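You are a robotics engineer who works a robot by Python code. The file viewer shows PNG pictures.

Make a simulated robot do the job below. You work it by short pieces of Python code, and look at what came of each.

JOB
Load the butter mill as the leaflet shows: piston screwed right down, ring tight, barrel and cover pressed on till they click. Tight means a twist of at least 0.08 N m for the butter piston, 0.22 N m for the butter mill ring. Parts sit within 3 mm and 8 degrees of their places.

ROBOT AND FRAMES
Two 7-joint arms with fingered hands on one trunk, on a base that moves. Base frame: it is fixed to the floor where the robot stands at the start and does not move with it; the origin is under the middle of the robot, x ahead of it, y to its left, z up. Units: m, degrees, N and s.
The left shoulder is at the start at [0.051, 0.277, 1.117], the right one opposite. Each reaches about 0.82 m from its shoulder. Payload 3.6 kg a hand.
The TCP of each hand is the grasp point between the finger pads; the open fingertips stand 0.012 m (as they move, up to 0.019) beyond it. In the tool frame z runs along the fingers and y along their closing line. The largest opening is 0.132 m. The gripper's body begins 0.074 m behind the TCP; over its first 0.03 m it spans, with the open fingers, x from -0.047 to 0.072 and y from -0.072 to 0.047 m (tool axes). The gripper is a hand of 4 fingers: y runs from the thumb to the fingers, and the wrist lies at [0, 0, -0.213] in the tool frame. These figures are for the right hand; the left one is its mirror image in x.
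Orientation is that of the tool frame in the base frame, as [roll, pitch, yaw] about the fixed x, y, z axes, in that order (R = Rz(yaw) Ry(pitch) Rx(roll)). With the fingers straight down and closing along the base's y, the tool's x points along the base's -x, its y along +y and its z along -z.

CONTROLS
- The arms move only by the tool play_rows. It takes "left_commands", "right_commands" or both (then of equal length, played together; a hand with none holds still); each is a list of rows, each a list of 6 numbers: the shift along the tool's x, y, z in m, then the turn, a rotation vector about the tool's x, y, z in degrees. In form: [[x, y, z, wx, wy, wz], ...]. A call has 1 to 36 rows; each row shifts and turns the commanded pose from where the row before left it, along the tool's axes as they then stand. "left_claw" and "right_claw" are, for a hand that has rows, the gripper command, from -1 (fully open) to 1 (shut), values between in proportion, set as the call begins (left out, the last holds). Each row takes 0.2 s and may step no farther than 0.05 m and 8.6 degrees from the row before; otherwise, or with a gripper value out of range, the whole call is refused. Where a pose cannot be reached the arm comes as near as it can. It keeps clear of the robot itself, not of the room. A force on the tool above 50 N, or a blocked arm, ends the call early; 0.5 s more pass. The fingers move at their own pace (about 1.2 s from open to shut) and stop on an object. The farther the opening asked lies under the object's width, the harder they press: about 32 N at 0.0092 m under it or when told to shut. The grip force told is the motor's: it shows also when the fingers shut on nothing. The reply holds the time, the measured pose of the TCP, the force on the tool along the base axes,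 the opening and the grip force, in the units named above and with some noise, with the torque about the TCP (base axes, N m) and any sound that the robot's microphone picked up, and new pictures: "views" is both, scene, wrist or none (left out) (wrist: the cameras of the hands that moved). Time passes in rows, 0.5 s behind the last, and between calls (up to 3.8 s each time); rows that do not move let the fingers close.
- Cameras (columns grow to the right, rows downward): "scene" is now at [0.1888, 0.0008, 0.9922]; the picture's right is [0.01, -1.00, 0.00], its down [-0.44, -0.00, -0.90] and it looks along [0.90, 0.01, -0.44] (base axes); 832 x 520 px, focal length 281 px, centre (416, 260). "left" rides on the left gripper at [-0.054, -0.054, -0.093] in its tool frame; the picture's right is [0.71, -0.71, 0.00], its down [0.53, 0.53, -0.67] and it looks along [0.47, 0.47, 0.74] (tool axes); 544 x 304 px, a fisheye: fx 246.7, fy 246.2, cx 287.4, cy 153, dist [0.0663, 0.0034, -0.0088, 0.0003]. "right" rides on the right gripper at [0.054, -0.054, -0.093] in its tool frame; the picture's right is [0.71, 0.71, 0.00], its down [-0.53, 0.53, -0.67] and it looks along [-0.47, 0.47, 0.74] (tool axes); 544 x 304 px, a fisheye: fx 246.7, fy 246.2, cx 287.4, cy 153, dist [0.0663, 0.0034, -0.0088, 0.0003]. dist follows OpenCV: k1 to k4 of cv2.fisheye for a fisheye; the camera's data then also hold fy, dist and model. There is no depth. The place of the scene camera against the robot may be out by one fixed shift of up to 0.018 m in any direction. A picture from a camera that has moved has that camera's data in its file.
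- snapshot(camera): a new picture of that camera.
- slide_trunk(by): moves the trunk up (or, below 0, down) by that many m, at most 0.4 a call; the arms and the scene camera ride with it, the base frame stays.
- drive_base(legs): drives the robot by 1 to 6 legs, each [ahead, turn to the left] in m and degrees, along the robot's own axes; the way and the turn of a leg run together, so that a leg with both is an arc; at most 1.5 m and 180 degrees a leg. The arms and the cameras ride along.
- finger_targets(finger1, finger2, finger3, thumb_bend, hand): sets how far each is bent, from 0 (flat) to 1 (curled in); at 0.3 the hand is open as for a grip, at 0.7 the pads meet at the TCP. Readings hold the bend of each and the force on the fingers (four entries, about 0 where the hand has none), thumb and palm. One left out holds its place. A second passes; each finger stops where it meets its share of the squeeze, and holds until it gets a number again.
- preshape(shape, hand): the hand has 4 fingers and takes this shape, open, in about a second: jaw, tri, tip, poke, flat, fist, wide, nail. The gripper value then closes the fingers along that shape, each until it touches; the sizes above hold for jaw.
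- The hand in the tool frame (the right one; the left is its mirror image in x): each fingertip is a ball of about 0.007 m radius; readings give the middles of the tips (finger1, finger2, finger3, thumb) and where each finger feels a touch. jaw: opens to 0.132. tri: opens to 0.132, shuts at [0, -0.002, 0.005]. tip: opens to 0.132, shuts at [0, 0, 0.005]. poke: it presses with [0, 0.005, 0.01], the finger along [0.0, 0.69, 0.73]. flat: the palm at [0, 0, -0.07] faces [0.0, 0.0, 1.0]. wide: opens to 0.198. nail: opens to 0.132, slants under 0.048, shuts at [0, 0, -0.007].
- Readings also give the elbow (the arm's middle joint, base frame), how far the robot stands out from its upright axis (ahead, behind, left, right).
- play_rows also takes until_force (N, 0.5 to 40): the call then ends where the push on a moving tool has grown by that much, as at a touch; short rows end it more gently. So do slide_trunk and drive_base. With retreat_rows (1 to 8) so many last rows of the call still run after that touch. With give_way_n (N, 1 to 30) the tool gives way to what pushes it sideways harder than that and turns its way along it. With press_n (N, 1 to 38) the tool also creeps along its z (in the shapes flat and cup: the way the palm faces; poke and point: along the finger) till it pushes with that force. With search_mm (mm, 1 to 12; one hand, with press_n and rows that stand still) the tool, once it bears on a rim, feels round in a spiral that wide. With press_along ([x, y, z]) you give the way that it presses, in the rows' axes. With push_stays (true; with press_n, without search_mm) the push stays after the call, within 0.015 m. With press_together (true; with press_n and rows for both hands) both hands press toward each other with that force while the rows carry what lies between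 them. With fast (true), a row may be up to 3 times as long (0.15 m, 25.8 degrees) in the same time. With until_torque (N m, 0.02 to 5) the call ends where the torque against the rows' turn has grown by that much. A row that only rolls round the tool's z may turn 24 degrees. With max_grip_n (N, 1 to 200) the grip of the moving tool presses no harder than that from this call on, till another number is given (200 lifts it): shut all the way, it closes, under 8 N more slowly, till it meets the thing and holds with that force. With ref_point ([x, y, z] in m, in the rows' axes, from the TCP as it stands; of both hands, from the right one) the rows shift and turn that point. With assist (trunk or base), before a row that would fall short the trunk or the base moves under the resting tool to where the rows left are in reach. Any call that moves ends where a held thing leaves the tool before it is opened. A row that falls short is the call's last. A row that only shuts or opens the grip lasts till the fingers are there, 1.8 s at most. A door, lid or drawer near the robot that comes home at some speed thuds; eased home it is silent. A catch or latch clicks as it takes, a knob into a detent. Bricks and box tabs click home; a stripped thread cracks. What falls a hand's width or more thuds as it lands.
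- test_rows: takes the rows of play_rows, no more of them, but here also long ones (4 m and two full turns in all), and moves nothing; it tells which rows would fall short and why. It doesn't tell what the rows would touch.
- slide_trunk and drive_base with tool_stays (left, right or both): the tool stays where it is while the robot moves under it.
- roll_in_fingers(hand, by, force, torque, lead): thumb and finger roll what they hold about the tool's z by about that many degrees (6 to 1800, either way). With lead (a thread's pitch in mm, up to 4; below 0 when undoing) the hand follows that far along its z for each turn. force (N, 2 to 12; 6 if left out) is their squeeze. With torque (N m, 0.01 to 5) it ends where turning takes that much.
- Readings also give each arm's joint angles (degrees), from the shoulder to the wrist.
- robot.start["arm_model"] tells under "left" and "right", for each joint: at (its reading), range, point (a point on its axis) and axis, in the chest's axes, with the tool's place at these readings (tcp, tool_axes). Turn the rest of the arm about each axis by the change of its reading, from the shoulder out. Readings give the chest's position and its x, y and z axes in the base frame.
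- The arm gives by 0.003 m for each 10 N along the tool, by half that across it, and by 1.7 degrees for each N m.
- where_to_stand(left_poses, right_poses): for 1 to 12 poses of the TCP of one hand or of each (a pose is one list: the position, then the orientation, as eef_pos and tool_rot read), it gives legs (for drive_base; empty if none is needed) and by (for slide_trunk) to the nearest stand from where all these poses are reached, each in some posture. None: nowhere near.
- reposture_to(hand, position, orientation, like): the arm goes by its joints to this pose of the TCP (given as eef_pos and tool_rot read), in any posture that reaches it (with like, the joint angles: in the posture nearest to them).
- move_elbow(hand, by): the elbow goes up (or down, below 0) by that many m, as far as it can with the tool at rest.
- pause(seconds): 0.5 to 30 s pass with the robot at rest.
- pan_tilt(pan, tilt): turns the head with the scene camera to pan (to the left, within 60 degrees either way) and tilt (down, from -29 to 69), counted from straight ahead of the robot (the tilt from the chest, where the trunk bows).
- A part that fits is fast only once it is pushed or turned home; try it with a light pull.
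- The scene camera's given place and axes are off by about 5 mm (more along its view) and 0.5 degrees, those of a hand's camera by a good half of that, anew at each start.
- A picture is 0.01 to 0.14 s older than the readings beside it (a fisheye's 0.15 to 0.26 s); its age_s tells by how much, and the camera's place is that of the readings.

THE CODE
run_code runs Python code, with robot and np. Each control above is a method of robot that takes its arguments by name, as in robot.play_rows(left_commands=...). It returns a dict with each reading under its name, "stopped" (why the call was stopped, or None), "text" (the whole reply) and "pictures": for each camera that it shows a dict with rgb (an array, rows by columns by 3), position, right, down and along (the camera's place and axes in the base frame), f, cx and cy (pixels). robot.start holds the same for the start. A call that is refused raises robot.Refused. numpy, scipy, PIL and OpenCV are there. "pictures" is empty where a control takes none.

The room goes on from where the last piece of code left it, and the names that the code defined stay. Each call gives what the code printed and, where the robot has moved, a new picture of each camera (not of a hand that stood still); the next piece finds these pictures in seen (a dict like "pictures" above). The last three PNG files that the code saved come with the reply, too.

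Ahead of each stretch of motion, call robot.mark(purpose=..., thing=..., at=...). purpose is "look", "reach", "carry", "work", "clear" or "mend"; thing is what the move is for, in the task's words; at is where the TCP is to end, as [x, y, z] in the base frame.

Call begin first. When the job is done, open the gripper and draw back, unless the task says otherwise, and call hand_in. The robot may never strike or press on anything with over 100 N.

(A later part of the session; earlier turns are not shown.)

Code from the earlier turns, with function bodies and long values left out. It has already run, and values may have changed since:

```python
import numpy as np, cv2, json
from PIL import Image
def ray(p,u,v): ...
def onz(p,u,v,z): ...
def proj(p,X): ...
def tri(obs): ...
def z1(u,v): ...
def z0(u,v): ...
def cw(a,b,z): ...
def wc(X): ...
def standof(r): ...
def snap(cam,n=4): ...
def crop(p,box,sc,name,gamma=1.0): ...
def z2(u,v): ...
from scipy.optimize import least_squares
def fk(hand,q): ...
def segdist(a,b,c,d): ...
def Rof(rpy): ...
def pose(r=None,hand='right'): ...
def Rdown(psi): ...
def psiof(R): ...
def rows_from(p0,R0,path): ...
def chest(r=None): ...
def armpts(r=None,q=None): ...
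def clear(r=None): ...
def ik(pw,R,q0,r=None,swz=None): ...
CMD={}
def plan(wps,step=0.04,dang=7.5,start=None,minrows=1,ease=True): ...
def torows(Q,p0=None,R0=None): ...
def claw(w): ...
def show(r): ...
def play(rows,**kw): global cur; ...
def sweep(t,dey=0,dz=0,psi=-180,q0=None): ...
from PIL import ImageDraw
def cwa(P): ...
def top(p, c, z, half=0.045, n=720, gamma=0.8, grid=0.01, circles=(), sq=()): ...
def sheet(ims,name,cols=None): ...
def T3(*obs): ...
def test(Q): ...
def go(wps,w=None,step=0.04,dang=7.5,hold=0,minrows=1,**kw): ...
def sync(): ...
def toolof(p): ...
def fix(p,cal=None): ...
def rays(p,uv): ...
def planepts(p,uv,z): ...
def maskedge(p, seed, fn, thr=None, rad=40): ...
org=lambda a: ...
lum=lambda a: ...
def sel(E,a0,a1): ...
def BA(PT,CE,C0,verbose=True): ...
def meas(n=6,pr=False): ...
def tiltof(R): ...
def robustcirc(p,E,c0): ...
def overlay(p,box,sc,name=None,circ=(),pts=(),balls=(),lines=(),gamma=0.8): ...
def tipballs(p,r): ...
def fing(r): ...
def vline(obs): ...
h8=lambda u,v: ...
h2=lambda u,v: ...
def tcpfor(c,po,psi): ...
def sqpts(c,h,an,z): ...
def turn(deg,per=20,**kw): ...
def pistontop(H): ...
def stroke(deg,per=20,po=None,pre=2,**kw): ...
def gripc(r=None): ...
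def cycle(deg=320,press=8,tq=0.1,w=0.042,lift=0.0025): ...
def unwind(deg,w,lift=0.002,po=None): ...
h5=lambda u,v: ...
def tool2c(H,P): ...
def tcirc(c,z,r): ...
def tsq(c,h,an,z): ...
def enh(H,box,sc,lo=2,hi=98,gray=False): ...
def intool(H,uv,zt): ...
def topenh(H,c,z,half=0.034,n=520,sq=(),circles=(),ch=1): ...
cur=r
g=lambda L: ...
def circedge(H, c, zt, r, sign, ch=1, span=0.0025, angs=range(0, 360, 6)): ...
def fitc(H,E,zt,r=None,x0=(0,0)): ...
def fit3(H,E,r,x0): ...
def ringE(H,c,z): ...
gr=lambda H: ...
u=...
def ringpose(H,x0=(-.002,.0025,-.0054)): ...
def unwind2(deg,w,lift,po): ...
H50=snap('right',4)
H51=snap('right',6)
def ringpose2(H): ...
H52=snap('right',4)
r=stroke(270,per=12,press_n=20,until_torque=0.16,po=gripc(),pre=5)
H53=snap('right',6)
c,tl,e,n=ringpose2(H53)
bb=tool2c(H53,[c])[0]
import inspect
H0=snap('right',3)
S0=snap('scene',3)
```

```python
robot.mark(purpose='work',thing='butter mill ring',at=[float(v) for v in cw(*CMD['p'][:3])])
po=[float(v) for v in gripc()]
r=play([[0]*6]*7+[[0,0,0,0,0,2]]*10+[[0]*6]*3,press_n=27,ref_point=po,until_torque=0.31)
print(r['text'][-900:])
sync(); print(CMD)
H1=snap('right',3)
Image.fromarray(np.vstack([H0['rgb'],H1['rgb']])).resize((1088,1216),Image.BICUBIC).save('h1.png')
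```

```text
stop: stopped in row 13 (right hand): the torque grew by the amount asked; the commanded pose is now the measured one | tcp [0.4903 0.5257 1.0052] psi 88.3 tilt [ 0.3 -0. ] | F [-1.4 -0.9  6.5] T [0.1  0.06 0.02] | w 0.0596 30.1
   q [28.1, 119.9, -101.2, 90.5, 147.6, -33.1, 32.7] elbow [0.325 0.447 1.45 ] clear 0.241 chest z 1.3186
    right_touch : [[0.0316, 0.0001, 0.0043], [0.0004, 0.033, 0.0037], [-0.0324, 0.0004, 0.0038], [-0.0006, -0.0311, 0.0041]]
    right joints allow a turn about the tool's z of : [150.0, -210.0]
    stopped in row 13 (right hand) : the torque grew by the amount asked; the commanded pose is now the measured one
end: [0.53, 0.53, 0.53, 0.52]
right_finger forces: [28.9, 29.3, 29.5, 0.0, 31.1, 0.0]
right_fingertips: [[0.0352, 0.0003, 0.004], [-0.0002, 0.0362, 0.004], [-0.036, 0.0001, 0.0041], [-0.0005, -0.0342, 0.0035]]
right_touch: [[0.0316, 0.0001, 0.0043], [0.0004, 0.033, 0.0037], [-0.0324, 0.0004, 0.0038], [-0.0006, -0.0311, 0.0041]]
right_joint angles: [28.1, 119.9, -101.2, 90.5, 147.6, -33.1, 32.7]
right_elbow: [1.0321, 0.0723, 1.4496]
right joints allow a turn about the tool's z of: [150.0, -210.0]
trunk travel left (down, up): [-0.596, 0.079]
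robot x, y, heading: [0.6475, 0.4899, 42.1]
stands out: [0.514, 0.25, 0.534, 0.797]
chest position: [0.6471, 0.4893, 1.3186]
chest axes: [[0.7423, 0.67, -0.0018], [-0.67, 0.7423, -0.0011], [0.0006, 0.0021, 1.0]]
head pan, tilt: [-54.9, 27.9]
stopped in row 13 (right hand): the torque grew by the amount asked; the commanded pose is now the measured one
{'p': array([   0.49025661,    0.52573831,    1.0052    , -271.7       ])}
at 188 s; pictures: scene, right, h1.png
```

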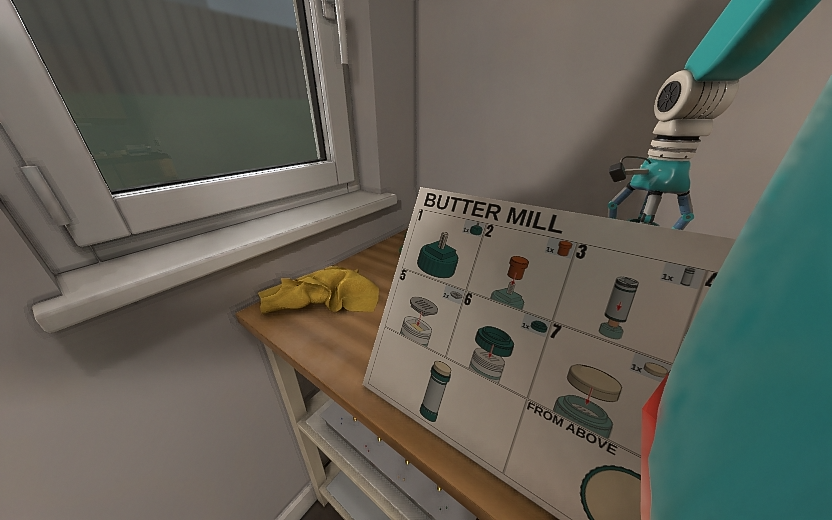

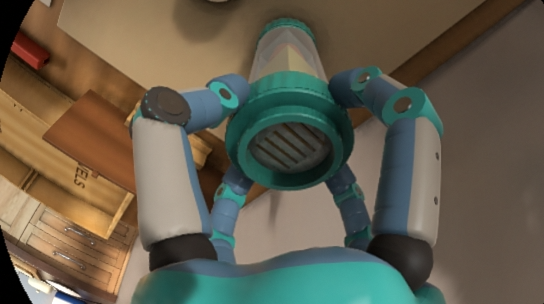

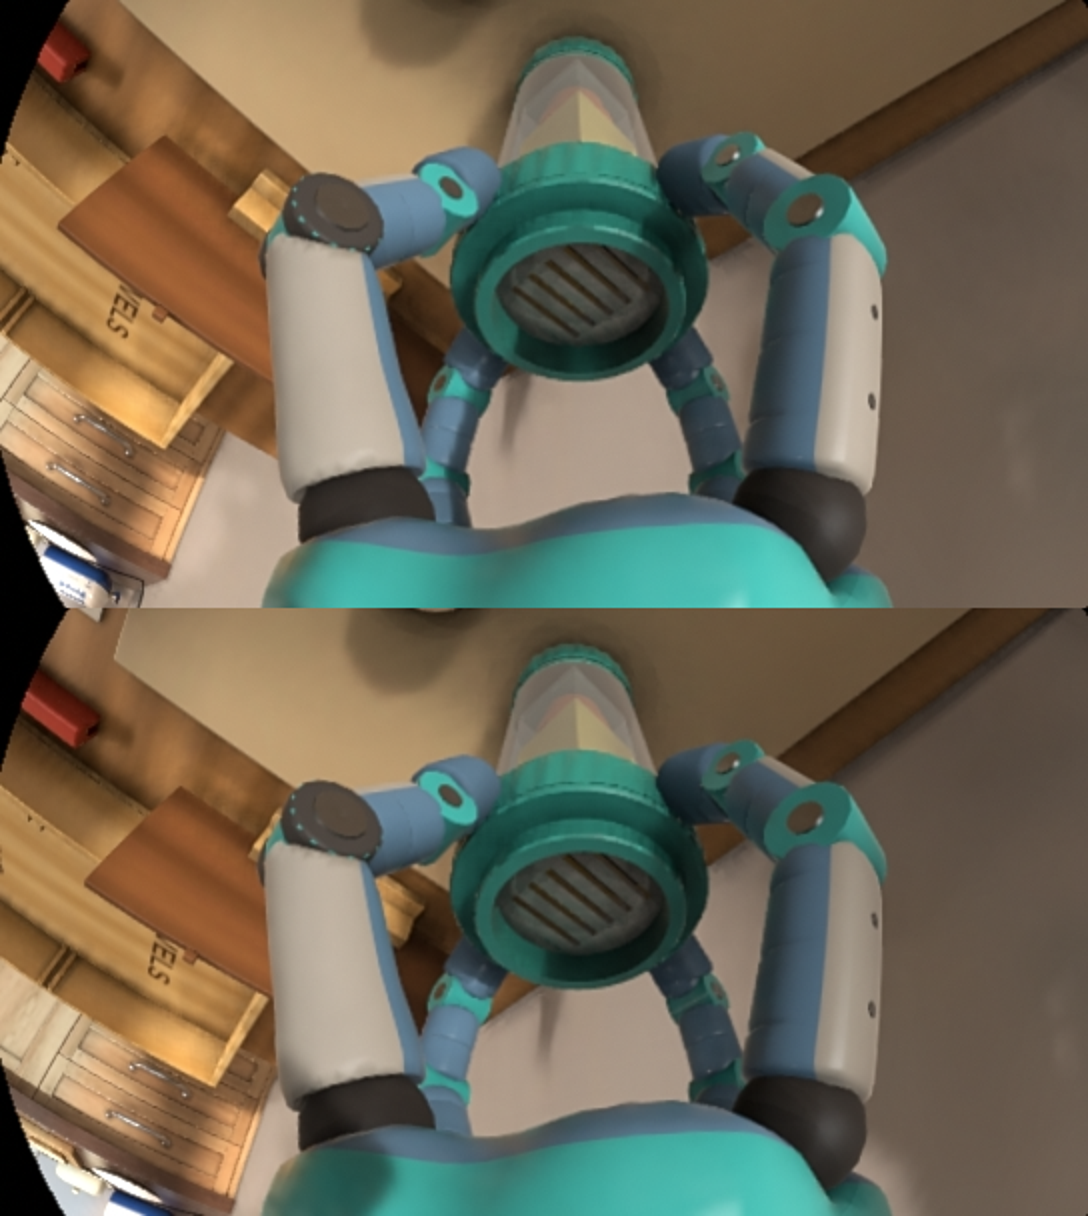

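```python
box=(215,5,365,200)
a=Image.fromarray(((H0['rgb']/255.)**0.7*255).astype(np.uint8)).crop(box).resize((750,975),Image.BICUBIC)
b=Image.fromarray(((H1['rgb']/255.)**0.7*255).astype(np.uint8)).crop(box).resize((750,975),Image.BICUBIC)
Image.fromarray(np.hstack([np.array(a),np.array(b)])).save('cmp.png')
for H in (H0,H1):
    try: print(ringpose2(H))
    except Exception as e: print(e)
```

```text
(array([-0.0015,  0.0019, -0.0073]), array([ 0.3, -0.4]), np.float64(5e-05), 50)
(array([-0.0013,  0.0018, -0.0079]), array([-0. , -1.2]), np.float64(6e-05), 54)
at 188 s; pictures: cmp.png
```

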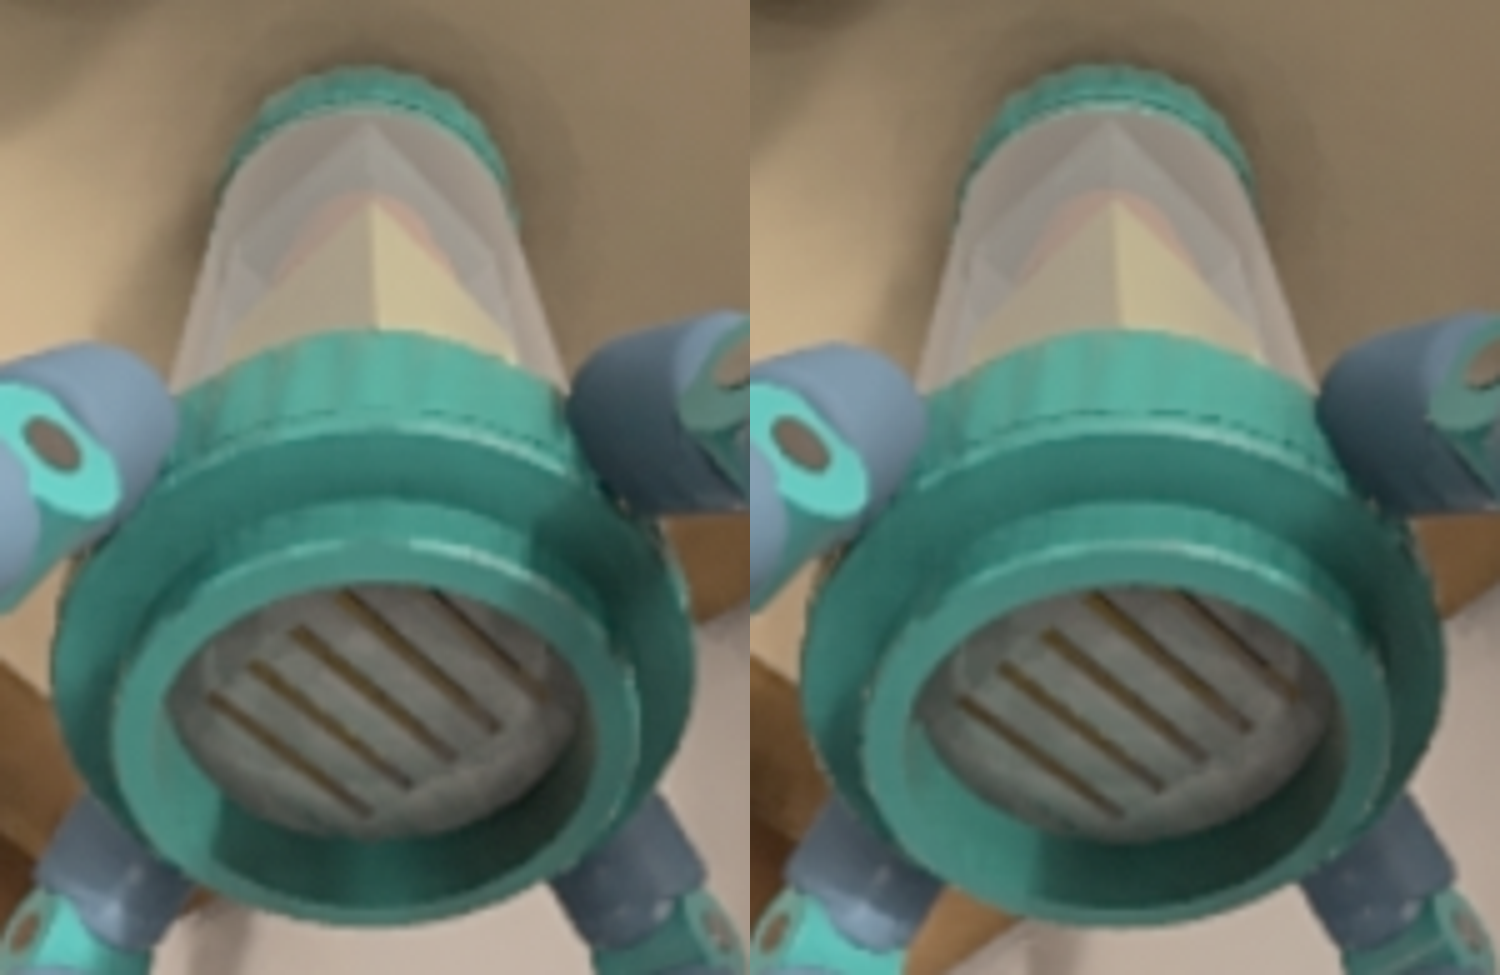

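```python
MILL=np.array([0.489,0.525])
COV=np.array([0.393,0.541])
x,y,z,ps=CMD['p']
robot.mark(purpose='clear',thing='butter mill ring',at=[float(v) for v in cw(x,y,1.042)])
st=[x,y,z+0.002,ps]
Q0=np.array([st,st,st])
Q1=plan([(x,y,1.040,ps),(x-0.05,y+0.008,1.052,-252),(COV[0]-0.004,COV[1],1.02,-235),(COV[0]-0.004,COV[1],0.935,-234)],0.03,7.5,start=st)
Q=np.vstack([Q0,Q1]); print(Q.round(3)); print(test(Q))
```

```text
[[   0.49     0.526    1.007 -271.7  ]
 [   0.49     0.526    1.007 -271.7  ]
 [   0.49     0.526    1.007 -271.7  ]
 [   0.49     0.526    1.022 -271.7  ]
 [   0.49     0.526    1.04  -271.7  ]
 [   0.483    0.527    1.046 -268.625]
 [   0.464    0.53     1.05  -261.169]
 [   0.443    0.533    1.052 -253.186]
 [   0.422    0.536    1.048 -245.831]
 [   0.398    0.54     1.034 -238.242]
 [   0.389    0.541    1.018 -234.929]
 [   0.389    0.541    0.998 -234.448]
 [   0.389    0.541    0.973 -234.139]
 [   0.389    0.541    0.949 -234.018]
 [   0.389    0.541    0.935 -234.   ]]
True
at 188 s; pictures: scene
```

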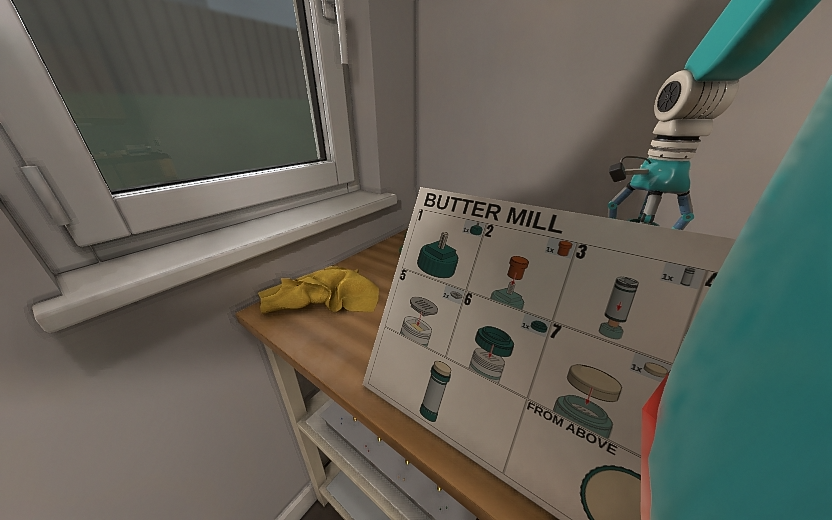

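```python
Qa=np.array([st,st,st,[x,y,1.020,ps],[x,y,1.040,ps]])
r=play(torows(Qa),right_claw=claw(0.082)); CMD['p']=Qa[-1].copy()
if r['stopped'] is None:
    robot.mark(purpose='reach',thing='cover',at=[float(v) for v in cw(COV[0],COV[1],0.867)])
    r=go([(x-0.05,y+0.008,1.048,-252),(COV[0]-0.004,COV[1],1.02,-235),(COV[0]-0.004,COV[1],0.935,-234)],step=0.032)
    H2=snap('right',4)
    overlay(H2,(130,0,450,304),3.5,'o.png',circ=[(COV[0],COV[1],0.864,0.0285),(MILL[0],MILL[1],0.850,0.028)])
```

```text
stop: None | tcp [0.4903 0.5246 1.0362] psi 88.3 tilt [ 0.6 -0. ] | F [ 0.4 -0.1  0.7] T [-0.01 -0.02  0.03] | w 0.0808 0.1
   q [28.0, 124.5, -98.5, 92.4, 145.5, -36.6, 34.4] elbow [0.32  0.435 1.465] clear 0.243 chest z 1.3185
    right joints allow a turn about the tool's z of : [150.0, -220.0]
stop: None | tcp [0.389  0.542  0.9302] psi 125.6 tilt [0.2 0.2] | F [ 0.3 -0.3  0. ] T [-0.02 -0.01 -0.01] | w 0.0808 0.0
   q [16.1, 113.7, -90.8, 108.9, 109.1, -15.1, 39.6] elbow [0.339 0.462 1.42 ] clear 0.214 chest z 1.3185
    right joints allow a turn about the tool's z of : [130.0, -210.0]
at 192 s; pictures: scene, right, o.png
```

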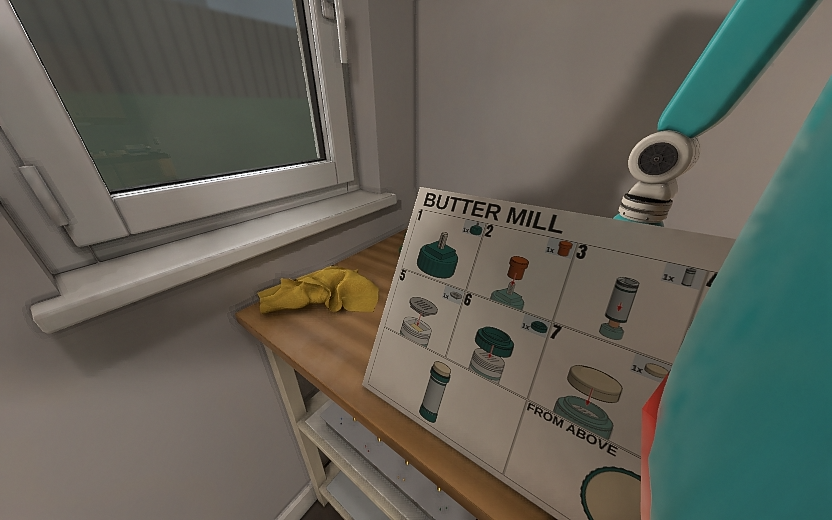

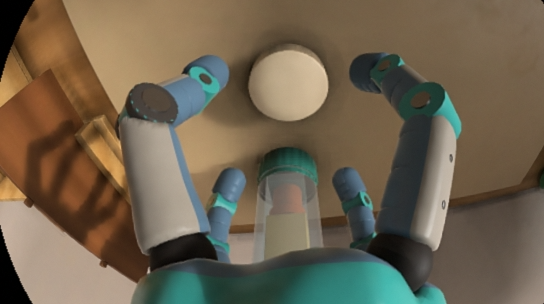

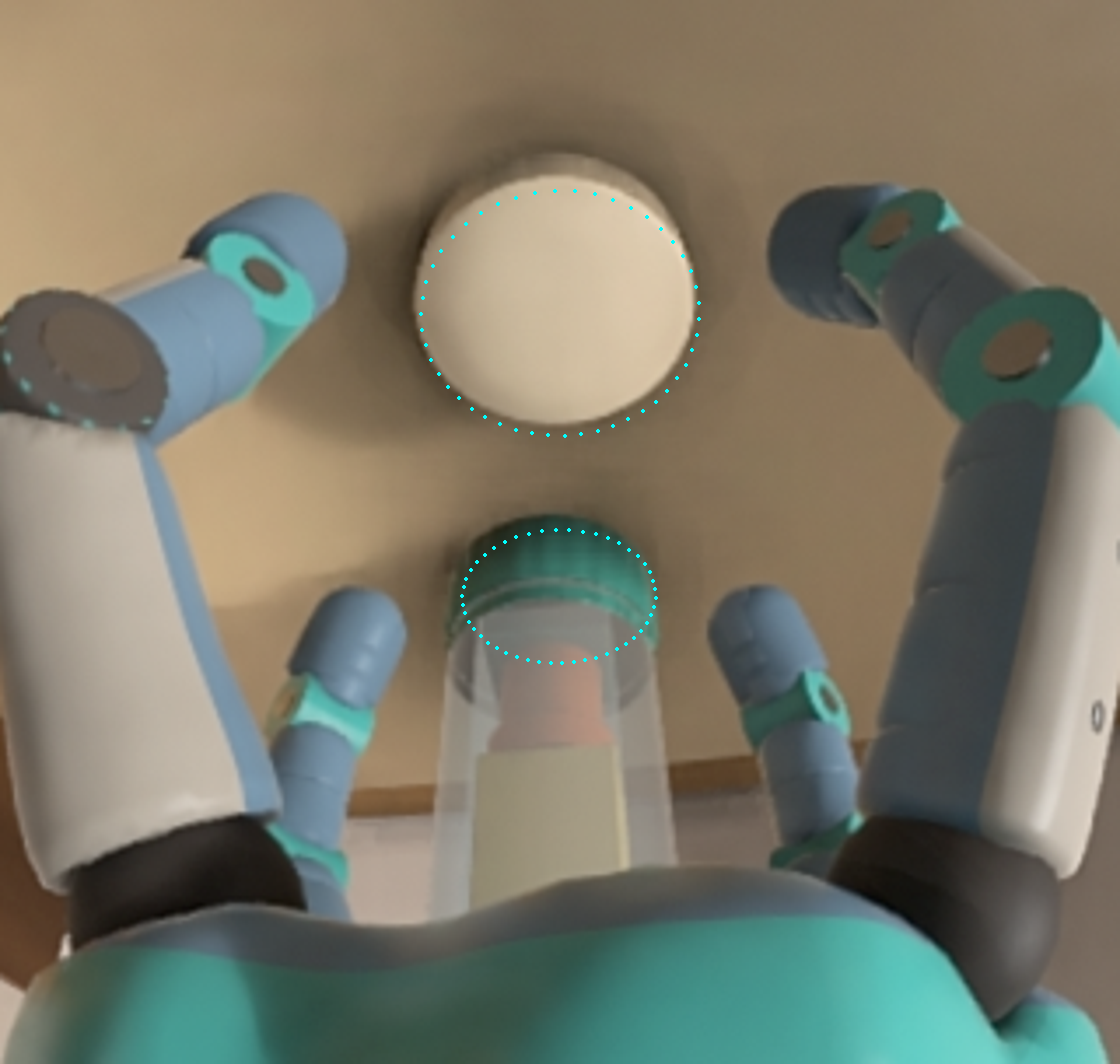

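```python
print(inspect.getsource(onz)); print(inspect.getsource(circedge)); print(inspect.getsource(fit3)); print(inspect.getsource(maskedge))
uv=np.array([[557,175],[557,424],[415,300],[695,300]])/3.5+[130,0]
for z in (0.858,0.860,0.862,0.864,0.866):
    P=np.array([onz(fix(H2),u,z) for u in uv]); print(z,P.round(4).tolist())
u=np.array([557,152])/3.5+[130,0]
for z in (0.846,0.848,0.850,0.852): print(z,np.round(onz(fix(H2),u,z),4))
print(meas(4))
```

```text
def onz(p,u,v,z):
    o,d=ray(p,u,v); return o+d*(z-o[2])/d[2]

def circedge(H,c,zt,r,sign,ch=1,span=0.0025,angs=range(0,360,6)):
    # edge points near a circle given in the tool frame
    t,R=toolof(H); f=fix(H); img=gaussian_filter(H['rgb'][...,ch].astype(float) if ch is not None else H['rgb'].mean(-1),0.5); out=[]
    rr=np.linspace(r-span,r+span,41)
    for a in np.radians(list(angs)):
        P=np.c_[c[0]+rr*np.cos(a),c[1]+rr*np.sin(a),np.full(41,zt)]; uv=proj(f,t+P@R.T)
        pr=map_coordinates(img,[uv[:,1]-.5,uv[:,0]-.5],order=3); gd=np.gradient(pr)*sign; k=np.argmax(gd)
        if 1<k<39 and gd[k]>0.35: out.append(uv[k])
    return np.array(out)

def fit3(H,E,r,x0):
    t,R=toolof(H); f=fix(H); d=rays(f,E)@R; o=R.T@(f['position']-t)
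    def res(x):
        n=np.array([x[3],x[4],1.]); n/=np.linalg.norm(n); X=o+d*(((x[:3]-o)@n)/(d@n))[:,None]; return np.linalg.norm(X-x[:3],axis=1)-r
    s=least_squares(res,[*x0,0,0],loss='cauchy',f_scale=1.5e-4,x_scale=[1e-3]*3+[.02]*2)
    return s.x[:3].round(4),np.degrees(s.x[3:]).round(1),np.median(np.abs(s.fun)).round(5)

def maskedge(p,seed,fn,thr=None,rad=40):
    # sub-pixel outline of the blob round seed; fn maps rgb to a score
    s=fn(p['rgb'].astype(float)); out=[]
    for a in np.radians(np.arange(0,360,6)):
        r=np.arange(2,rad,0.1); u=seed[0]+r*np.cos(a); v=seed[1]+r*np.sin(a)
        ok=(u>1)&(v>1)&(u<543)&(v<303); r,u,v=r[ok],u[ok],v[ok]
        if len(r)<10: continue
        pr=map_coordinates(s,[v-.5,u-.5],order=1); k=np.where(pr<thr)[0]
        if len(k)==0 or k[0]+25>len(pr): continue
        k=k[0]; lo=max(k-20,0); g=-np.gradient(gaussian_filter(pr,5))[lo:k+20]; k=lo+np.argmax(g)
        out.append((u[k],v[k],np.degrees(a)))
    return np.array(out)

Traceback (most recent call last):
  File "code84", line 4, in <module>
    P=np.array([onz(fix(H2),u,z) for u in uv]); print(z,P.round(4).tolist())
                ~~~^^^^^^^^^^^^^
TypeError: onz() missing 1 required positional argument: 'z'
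at 192 s; pictures: none, as the robot has not moved
```

```python
f2=fix(H2)
E=maskedge(H2,(557/3.5+130,300/3.5),lambda a:a.mean(-1),thr=135,rad=55)
print(len(E))
for z in (0.858,0.860,0.862,0.864,0.866):
    P=np.array([wc(onz(f2,u,v,z)) for u,v,_ in E])
    s=least_squares(lambda x:np.hypot(P[:,0]-x[0],P[:,1]-x[1])-x[2],[0.39,0.54,0.028],loss='cauchy',f_scale=3e-4)
    print(z,s.x.round(4),np.median(np.abs(s.fun)).round(5),'near edge ex',(s.x[0]-s.x[2]).round(4))
u=np.array([557,152])/3.5+[130,0]
for z in (0.846,0.848,0.850,0.852): print(z,np.round(wc(onz(f2,*u,z)),4))
u=np.array([557,515])/3.5+[130,0]
for z in (0.846,0.848,0.850,0.852): print('mill near edge',z,np.round(wc(onz(f2,*u,z)),4))
print(meas(4)[0], wc(toolof(H2)[0]))
```

```text
60
0.858 [0.3929 0.5402 0.0293] 0.00018 near edge ex 0.3636
0.86 [0.3918 0.5404 0.0289] 0.00018 near edge ex 0.3629
0.862 [0.3908 0.5405 0.0285] 0.00018 near edge ex 0.3623
0.864 [0.3898 0.5407 0.0282] 0.00017 near edge ex 0.3616
0.866 [0.3888 0.5408 0.0278] 0.00017 near edge ex 0.361
0.846 [0.3627 0.5457 0.846 ]
0.848 [0.3621 0.5458 0.848 ]
0.85 [0.3615 0.5458 0.85  ]
0.852 [0.3609 0.5459 0.852 ]
mill near edge 0.846 [0.4595 0.5294 0.846 ]
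mill near edge 0.848 [0.4578 0.5296 0.848 ]
mill near edge 0.85 [0.4561 0.5299 0.85  ]
mill near edge 0.852 [0.4544 0.5301 0.852 ]
[0.38670328 0.5404537  0.92923012] [0.38670328 0.5404537  0.92923012]
at 192 s; pictures: none, as the robot has not moved
```

```python
sync(); print(CMD)
im=Image.fromarray(((S0['rgb']/255.)**0.8*255).astype(np.uint8)).crop((590,70,760,250)).resize((1020,1080),Image.BICUBIC); d=ImageDraw.Draw(im)
t=np.linspace(0,2*np.pi,61)
for dz,rr,col in ((0.074,0.05,'red'),(0.10,0.05,'yellow'),(0.125,0.05,'red'),(0.146,0.05,'yellow'),(0.146,0.066,'white'),(0.17,0.05,'red')):
    X=cwa(np.c_[0.486+rr*np.cos(t),0.524+rr*np.sin(t),np.full(61,1.0057+dz)])
    for u,v in (proj(S0,X)-[590,70])*6: d.ellipse([u-1.5,v-1.5,u+1.5,v+1.5],fill=col)
im.save('palm.png')
```

```text
{'p': array([   0.38902621,    0.54199888,    0.9302    , -234.4       ])}
at 192 s; pictures: palm.png
```

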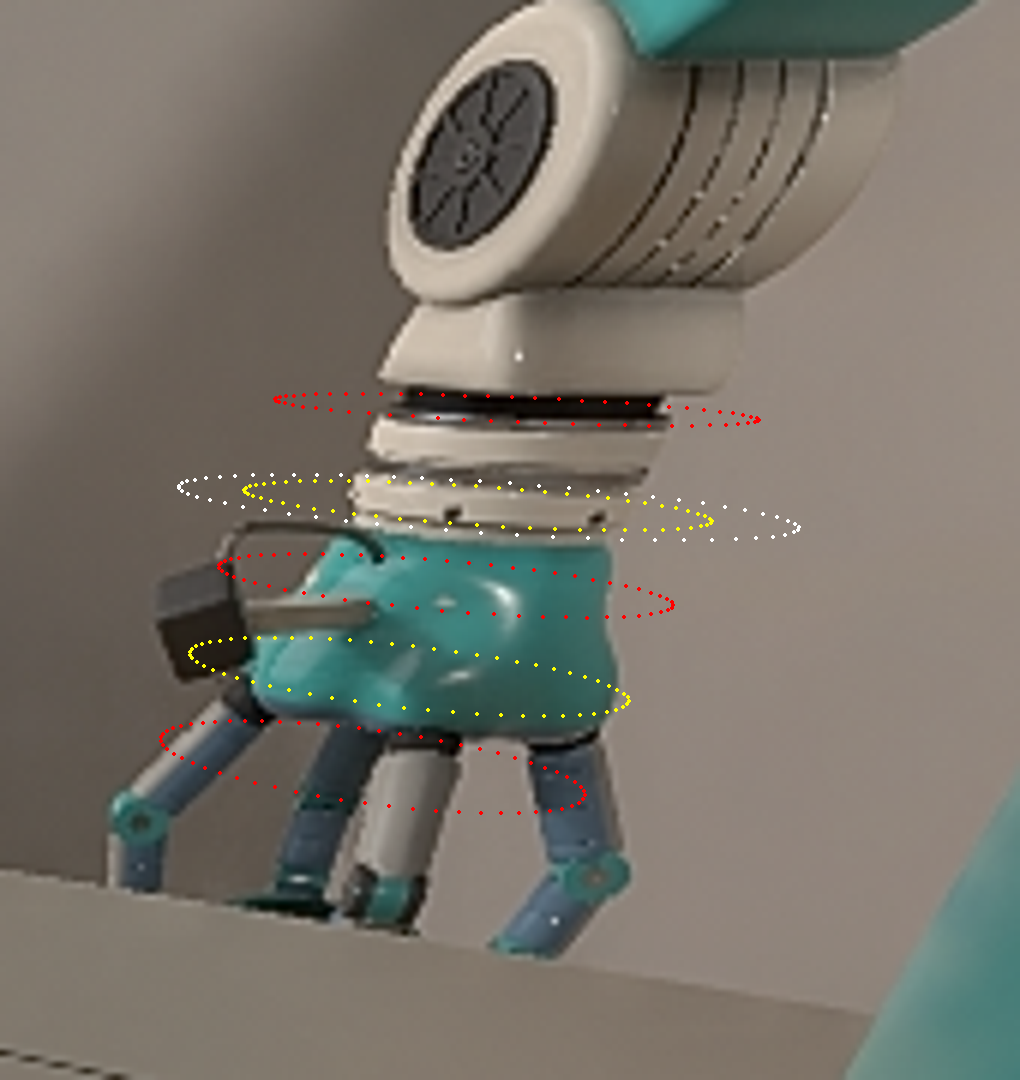

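```python
x,y,z,ps=CMD['p']
robot.mark(purpose='reach',thing='cover',at=[float(v) for v in cw(x+0.002,y-0.0003,0.8665)])
r=go([(x+0.002,y-0.0003,0.8665,ps)],w=0.074,step=0.018)
H3=snap('right',3)
Image.fromarray(H3['rgb']).crop((130,0,450,304)).resize((1120,1064),Image.BICUBIC).save('o.png')
f3=fix(H3); E=maskedge(H3,(289,140),lambda a:a.mean(-1),thr=125,rad=75); print(len(E))
t3,R3=toolof(H3); print(wc(t3))
for zt in (-0.002,0.0,0.002,0.004):
    P=intool(H3,E[:,:2],zt)
    s=least_squares(lambda x:np.hypot(P[:,0]-x[0],P[:,1]-x[1])-x[2],[0,0,0.028],loss='cauchy',f_scale=3e-4); print(zt,s.x.round(4),np.median(np.abs(s.fun)).round(5))
```

```text
stop: None | tcp [0.3919 0.5395 0.8673] psi 125.9 tilt [0.2 0.2] | F [0.4 0.6 0.2] T [ 0.04  0.01 -0.03] | w 0.074 0.1
   q [13.8, 102.5, -91.3, 99.8, 103.2, -11.9, 44.6] elbow [0.35  0.476 1.36 ] clear 0.209 chest z 1.3185
    right joints allow a turn about the tool's z of : [130.0, -220.0]
60
[0.39090704 0.54024974 0.8667361 ]
-0.002 [0.0014 0.0047 0.0228] 0.00142
0.0 [0.0016 0.001  0.028 ] 0.00495
0.002 [0.0005 0.0023 0.0286] 0.00507
0.004 [-0.0007  0.0035  0.0292] 0.00519
at 194 s; pictures: scene, right, o.png
```

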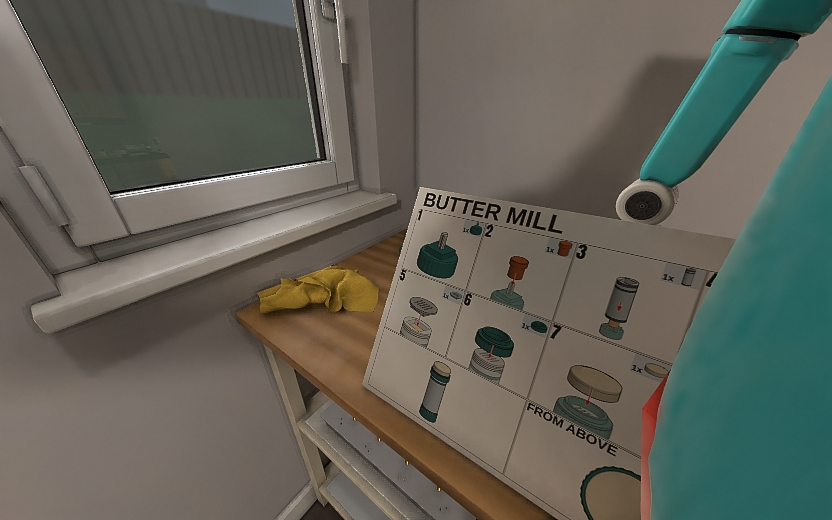

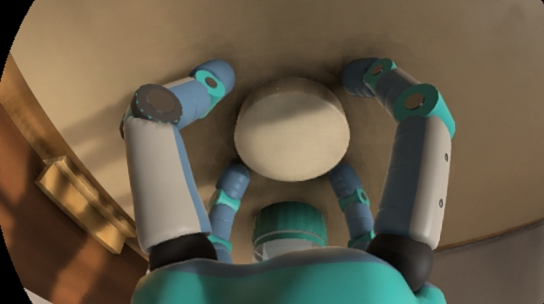

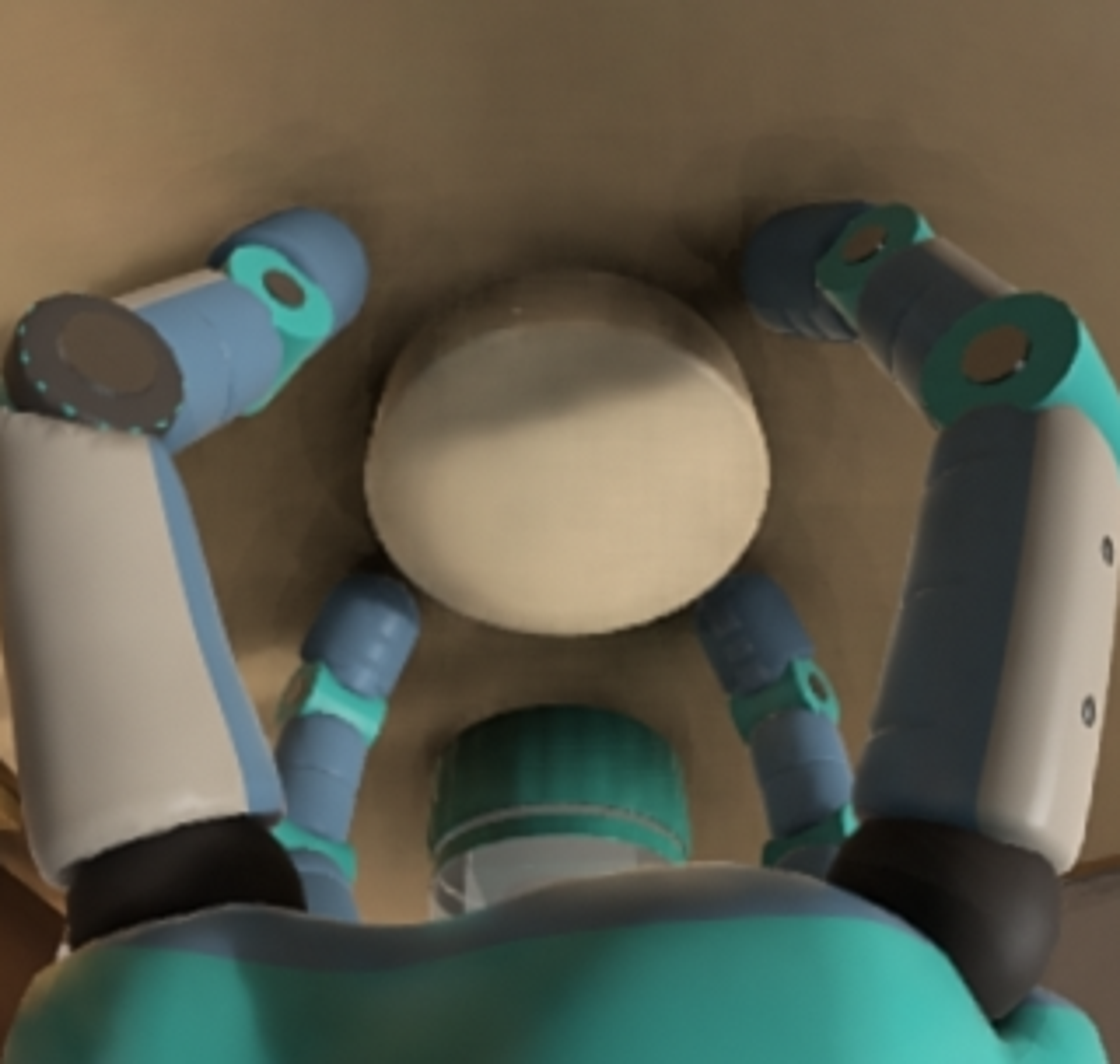

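```python
uv=np.array([[565,320],[570,634],[366,475],[769,470],[420,385],[715,380],[420,578],[720,575]])/3.5+[130,0]
for zt in (0.0,0.002,0.004,0.006):
    P=intool(H3,uv[:4],zt)
    s=least_squares(lambda x:np.hypot(P[:,0]-x[0],P[:,1]-x[1])-x[2],[0,0,0.028]); c=s.x
    b=np.array([570,268])/3.5+[130,0]
    zb=[zz for zz in np.arange(0.008,0.025,0.0002) if np.hypot(*(intool(H3,b,zz)[0,:2]-c[:2]))<=c[2]+0.0003][0]
    print(zt,c.round(4),np.abs(s.fun).max().round(5),'bottom z',round(zb,4))
```

```text
0.0 [0.0016 0.0004 0.0283] 4e-05 bottom z 0.0144
0.002 [0.0005 0.0016 0.0289] 4e-05 bottom z 0.0168
0.004 [-0.0007  0.0028  0.0295] 4e-05 bottom z 0.0192
0.006 [-0.0018  0.0041  0.0301] 4e-05 bottom z 0.0214
at 194 s; pictures: none, as the robot has not moved
```

```python
r=play([[0,0,0.002,0,0,0],[0]*6,[0]*6,[0]*6],right_claw=1,max_grip_n=20); CMD['p'][2]-=0.002
fing(r)
H4=snap('right',3)
Image.fromarray(H4['rgb']).crop((130,0,450,304)).resize((1120,1064),Image.BICUBIC).save('o.png')
```

```text
stop: None | tcp [0.3918 0.5417 0.8651] psi 125.9 tilt [0.2 0.2] | F [-0.7 -0.2 -0.2] T [-0.02  0.03  0.  ] | w 0.0518 20.6
   q [13.8, 102.2, -91.4, 99.6, 103.1, -11.8, 44.8] elbow [0.349 0.478 1.361] clear 0.209 chest z 1.3184
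    left_mean force : [0.03, 0.31, -0.31]
    right_mean force : [-0.27, 0.15, 0.73]
    right_touch : [[0.0289, -0.0001, 0.0062], [0.0, 0.0295, 0.0049], [-0.0277, -0.0002, 0.0054], [0.0002, -0.0276, 0.0049]]
    right joints allow a turn about the tool's z of : [130.0, -220.0]
tips [[0.0325, -0.0003, 0.0048], [-0.0001, 0.034, 0.0055], [-0.0327, 0.0002, 0.005], [0.0006, -0.0324, 0.0054]] forces [4.6, 4.4, 4.5, 0.0, 4.6, 0.0] bend [0.54, 0.54, 0.54, 0.55]
at 195 s; pictures: scene, right, o.png
```

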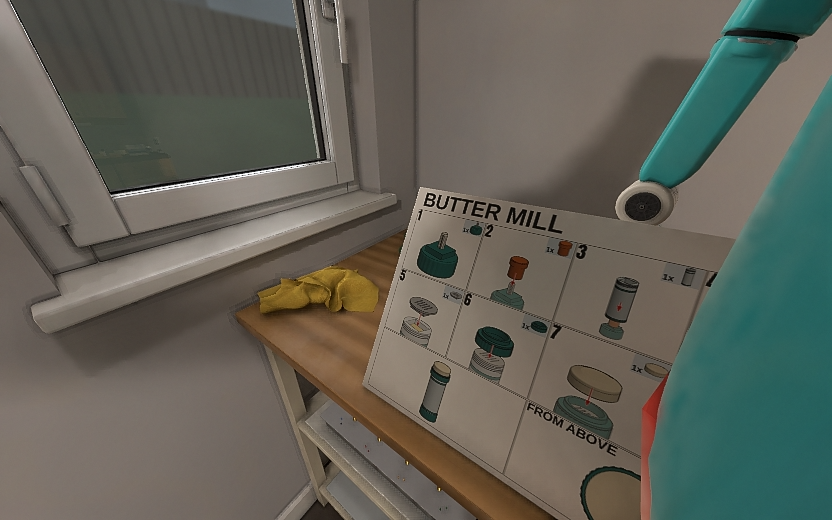

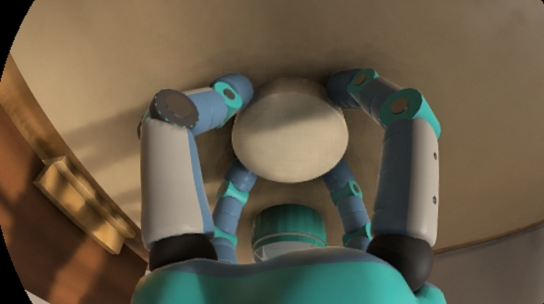

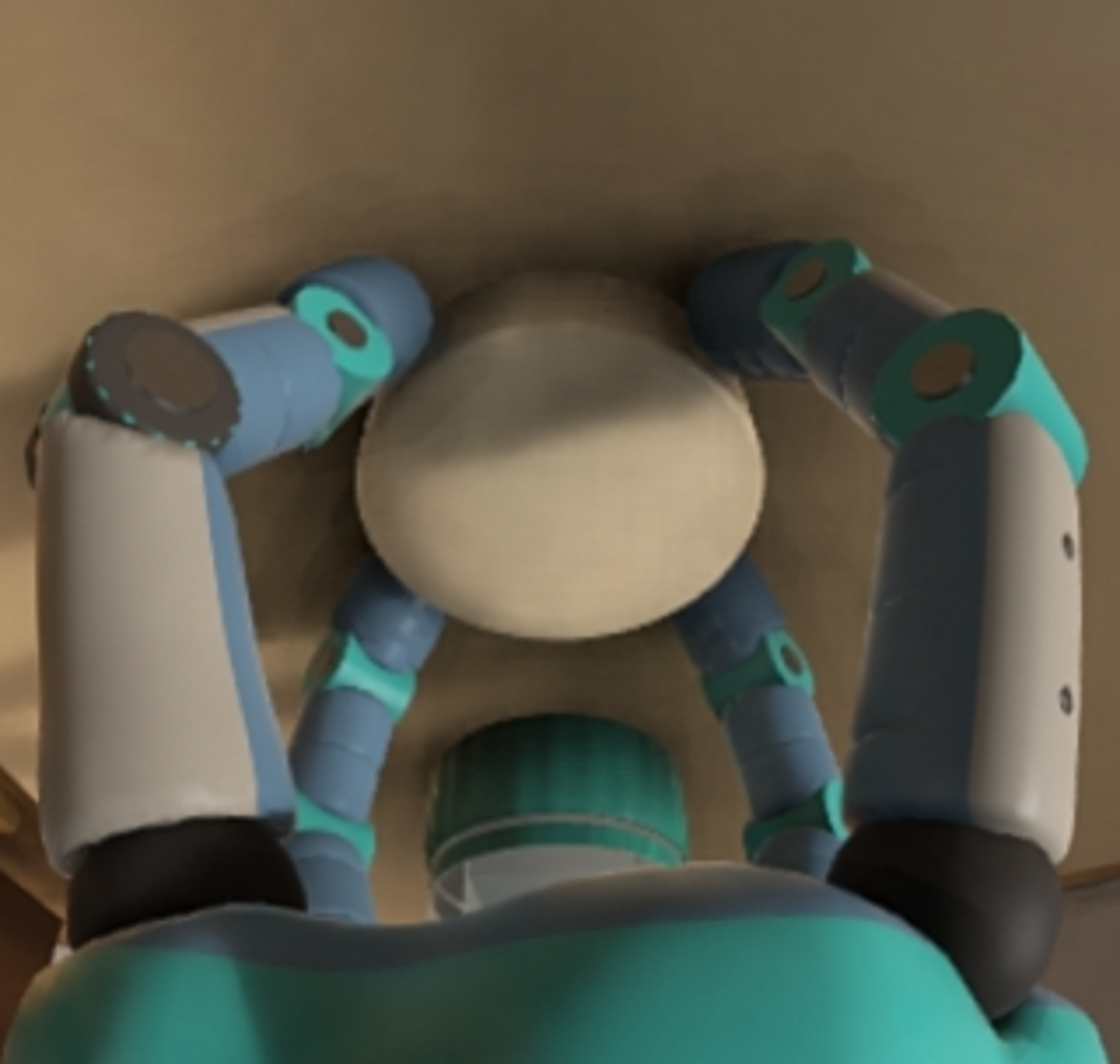

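```python
x,y,z,ps=CMD['p']
robot.mark(purpose='carry',thing='cover',at=[float(v) for v in cw(0.488,0.525,1.02)])
wp=[(x,y,0.90,ps),(x,y,1.015,ps),(x+0.03,y-0.005,1.052,ps),(0.488,0.525,1.046,ps)]
print(plan(wp,0.03).round(3))
r=go(wp,step=0.03)
fing(r)
H5=snap('right',4)
Image.fromarray(H5['rgb']).crop((180,0,400,220)).resize((1100,1100),Image.BICUBIC).save('o.png')
```

```text
[[   0.391    0.542    0.879 -234.4  ]
 [   0.391    0.542    0.904 -234.4  ]
 [   0.391    0.542    0.936 -234.4  ]
 [   0.391    0.542    0.969 -234.4  ]
 [   0.391    0.542    1.    -234.4  ]
 [   0.395    0.541    1.029 -234.4  ]
 [   0.419    0.537    1.052 -234.4  ]
 [   0.446    0.532    1.052 -234.4  ]
 [   0.472    0.528    1.049 -234.4  ]
 [   0.488    0.525    1.046 -234.4  ]]
stop: None | tcp [0.4888 0.5241 1.0463] psi 126.0 tilt [0.1 0.2] | F [ 0.7 -0.1  0.1] T [0.   0.02 0.01] | w 0.0518 20.1
   q [33.6, 126.4, -101.5, 93.4, 142.3, -38.7, -1.5] elbow [0.311 0.425 1.471] clear 0.244 chest z 1.3185
    right_touch : [[0.0279, 0.0004, 0.0048], [0.0001, 0.0286, 0.0052], [-0.0282, 0.0004, 0.0056], [-0.001, -0.0276, 0.0051]]
    right joints allow a turn about the tool's z of : [180.0, -180.0]
tips [[0.0317, -0.0004, 0.0043], [-0.0002, 0.0329, 0.005], [-0.0319, -0.0002, 0.0051], [0.0, -0.0309, 0.0054]] forces [17.3, 17.8, 17.0, 0.1, 19.0, 0.0] bend [0.55, 0.54, 0.55, 0.55]
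at 197 s; pictures: scene, right, o.png
```

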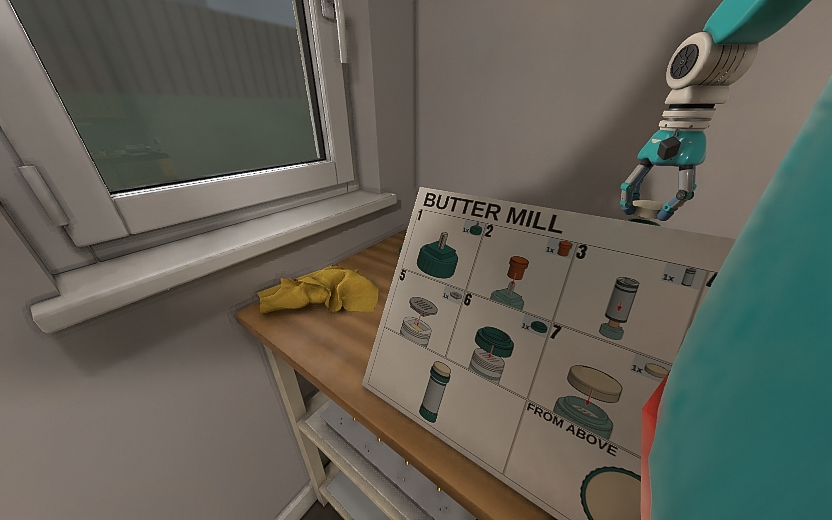

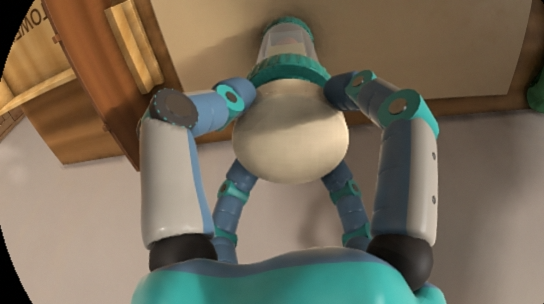

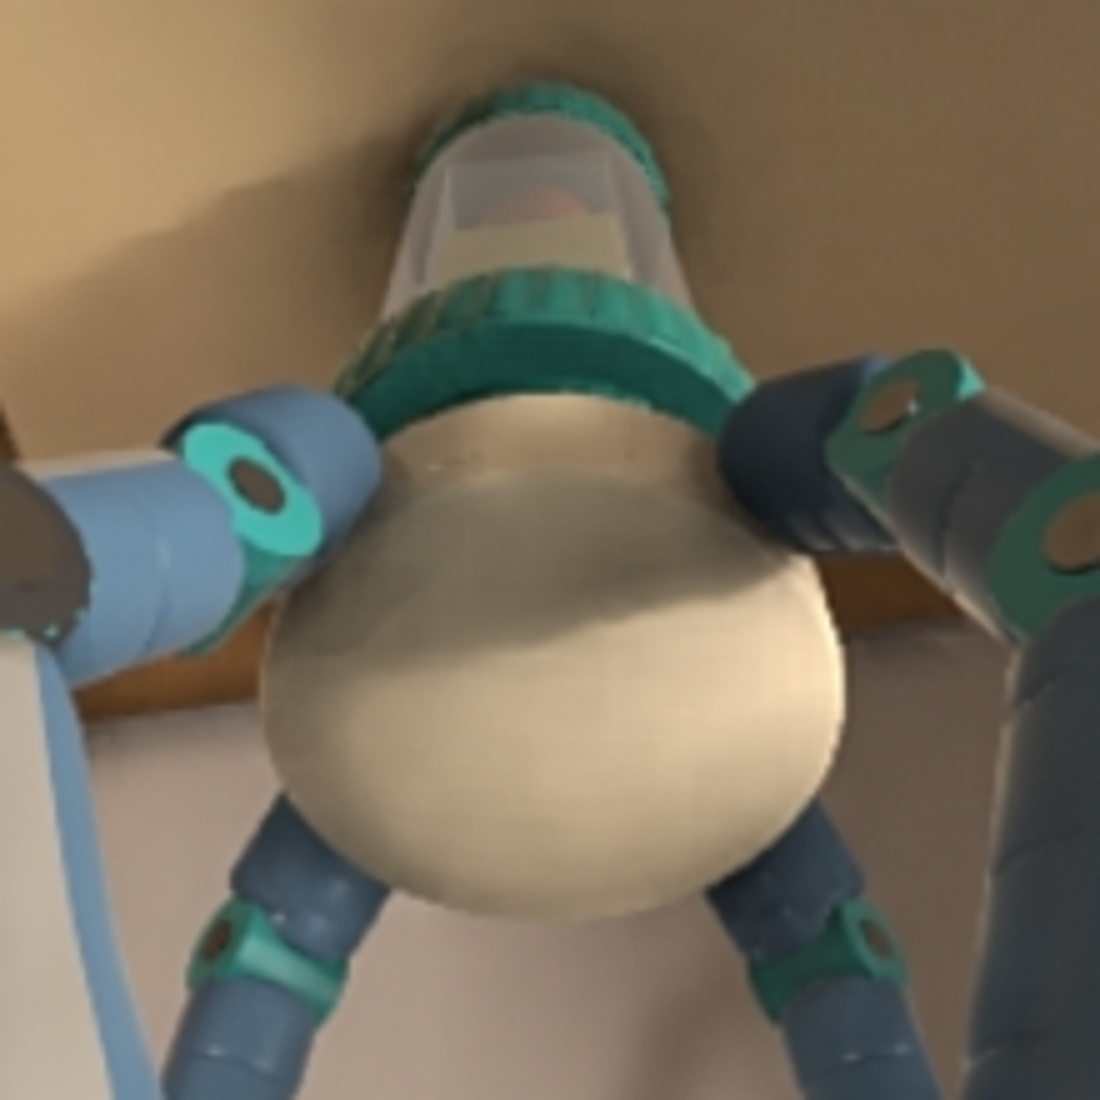

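```python
def fitxy(H,uv,zt,r=None,x0=(0,0)):
    P=intool(H,uv,zt)
    if r is None:
        s=least_squares(lambda x:np.hypot(P[:,0]-x[0],P[:,1]-x[1])-x[2],[*x0,0.03],loss='cauchy',f_scale=2e-4)
    else:
        s=least_squares(lambda x:np.hypot(P[:,0]-x[0],P[:,1]-x[1])-r,list(x0),loss='cauchy',f_scale=2e-4)
    return s.x.round(4),np.median(np.abs(s.fun)).round(5)
def drawt(H,box,sc,name,circs,gamma=0.75):
    t,R=toolof(H); f=fix(H)
    im=Image.fromarray(((H['rgb']/255.)**gamma*255).astype(np.uint8)).crop(box); im=im.resize((int(im.width*sc),int(im.height*sc)),Image.BICUBIC); d=ImageDraw.Draw(im)
    for c,z,rr,col in circs:
        for u,v in (proj(f,t+tcirc(c,z,rr)@R.T)-np.array(box[:2]))*sc: d.ellipse([u-1.5,v-1.5,u+1.5,v+1.5],fill=col)
    im.save(name)
c1=(-0.0014,0.0018)
# ring's shoulder in the picture with the ring held (5x crop at 215,5; right half)
sh=np.array([[802,660],[1446,650],[1120,428],[1270,455],[960,462],[830,780],[1425,770]]); sh=(sh-[750,0])/5+[215,5]
for zt in (-0.002,0.0,0.001,0.002,0.004): print('shoulder',zt,fitxy(H1,sh,zt))
bt=np.array([[1120,330],[1230,350],[1010,350]]); bt=(bt-[750,0])/5+[215,5]
for zt in (0.016,0.018,0.020,0.022,0.024): print('bottom',zt,np.hypot(*(intool(H1,bt,zt)[:,:2]-c1).T).round(4))
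cv=np.array([[262,690],[845,680],[555,918],[545,468],[330,840],[785,828],[400,888],[715,880],[285,590],[815,580]])/5+[180,0]
for zt in (-0.002,-0.001,0,0.001,0.002): print('cover',zt,fitxy(H5,cv,zt))
```

```text
shoulder -0.002 (array([-0.0007,  0.0011,  0.0318]), np.float64(0.0001))
shoulder 0.0 (array([-0.0019,  0.0024,  0.0325]), np.float64(0.00011))
shoulder 0.001 (array([-0.0025,  0.003 ,  0.0328]), np.float64(0.00011))
shoulder 0.002 (array([-0.0031,  0.0036,  0.0332]), np.float64(0.00011))
shoulder 0.004 (array([-0.0043,  0.0049,  0.0339]), np.float64(0.00011))
bottom 0.016 [0.0338 0.0334 0.0337]
bottom 0.018 [0.033  0.0326 0.0329]
bottom 0.02 [0.0321 0.0318 0.0321]
bottom 0.022 [0.0313 0.0311 0.0313]
bottom 0.024 [0.0304 0.0303 0.0306]
cover -0.002 (array([ 0.0011, -0.0002,  0.0283]), np.float64(8e-05))
cover -0.001 (array([0.0005, 0.0004, 0.0286]), np.float64(8e-05))
cover 0 (array([-0.    ,  0.001 ,  0.0289]), np.float64(8e-05))
cover 0.001 (array([-0.0006,  0.0017,  0.0292]), np.float64(8e-05))
cover 0.002 (array([-0.0012,  0.0023,  0.0296]), np.float64(8e-05))
at 197 s; pictures: none, as the robot has not moved
```

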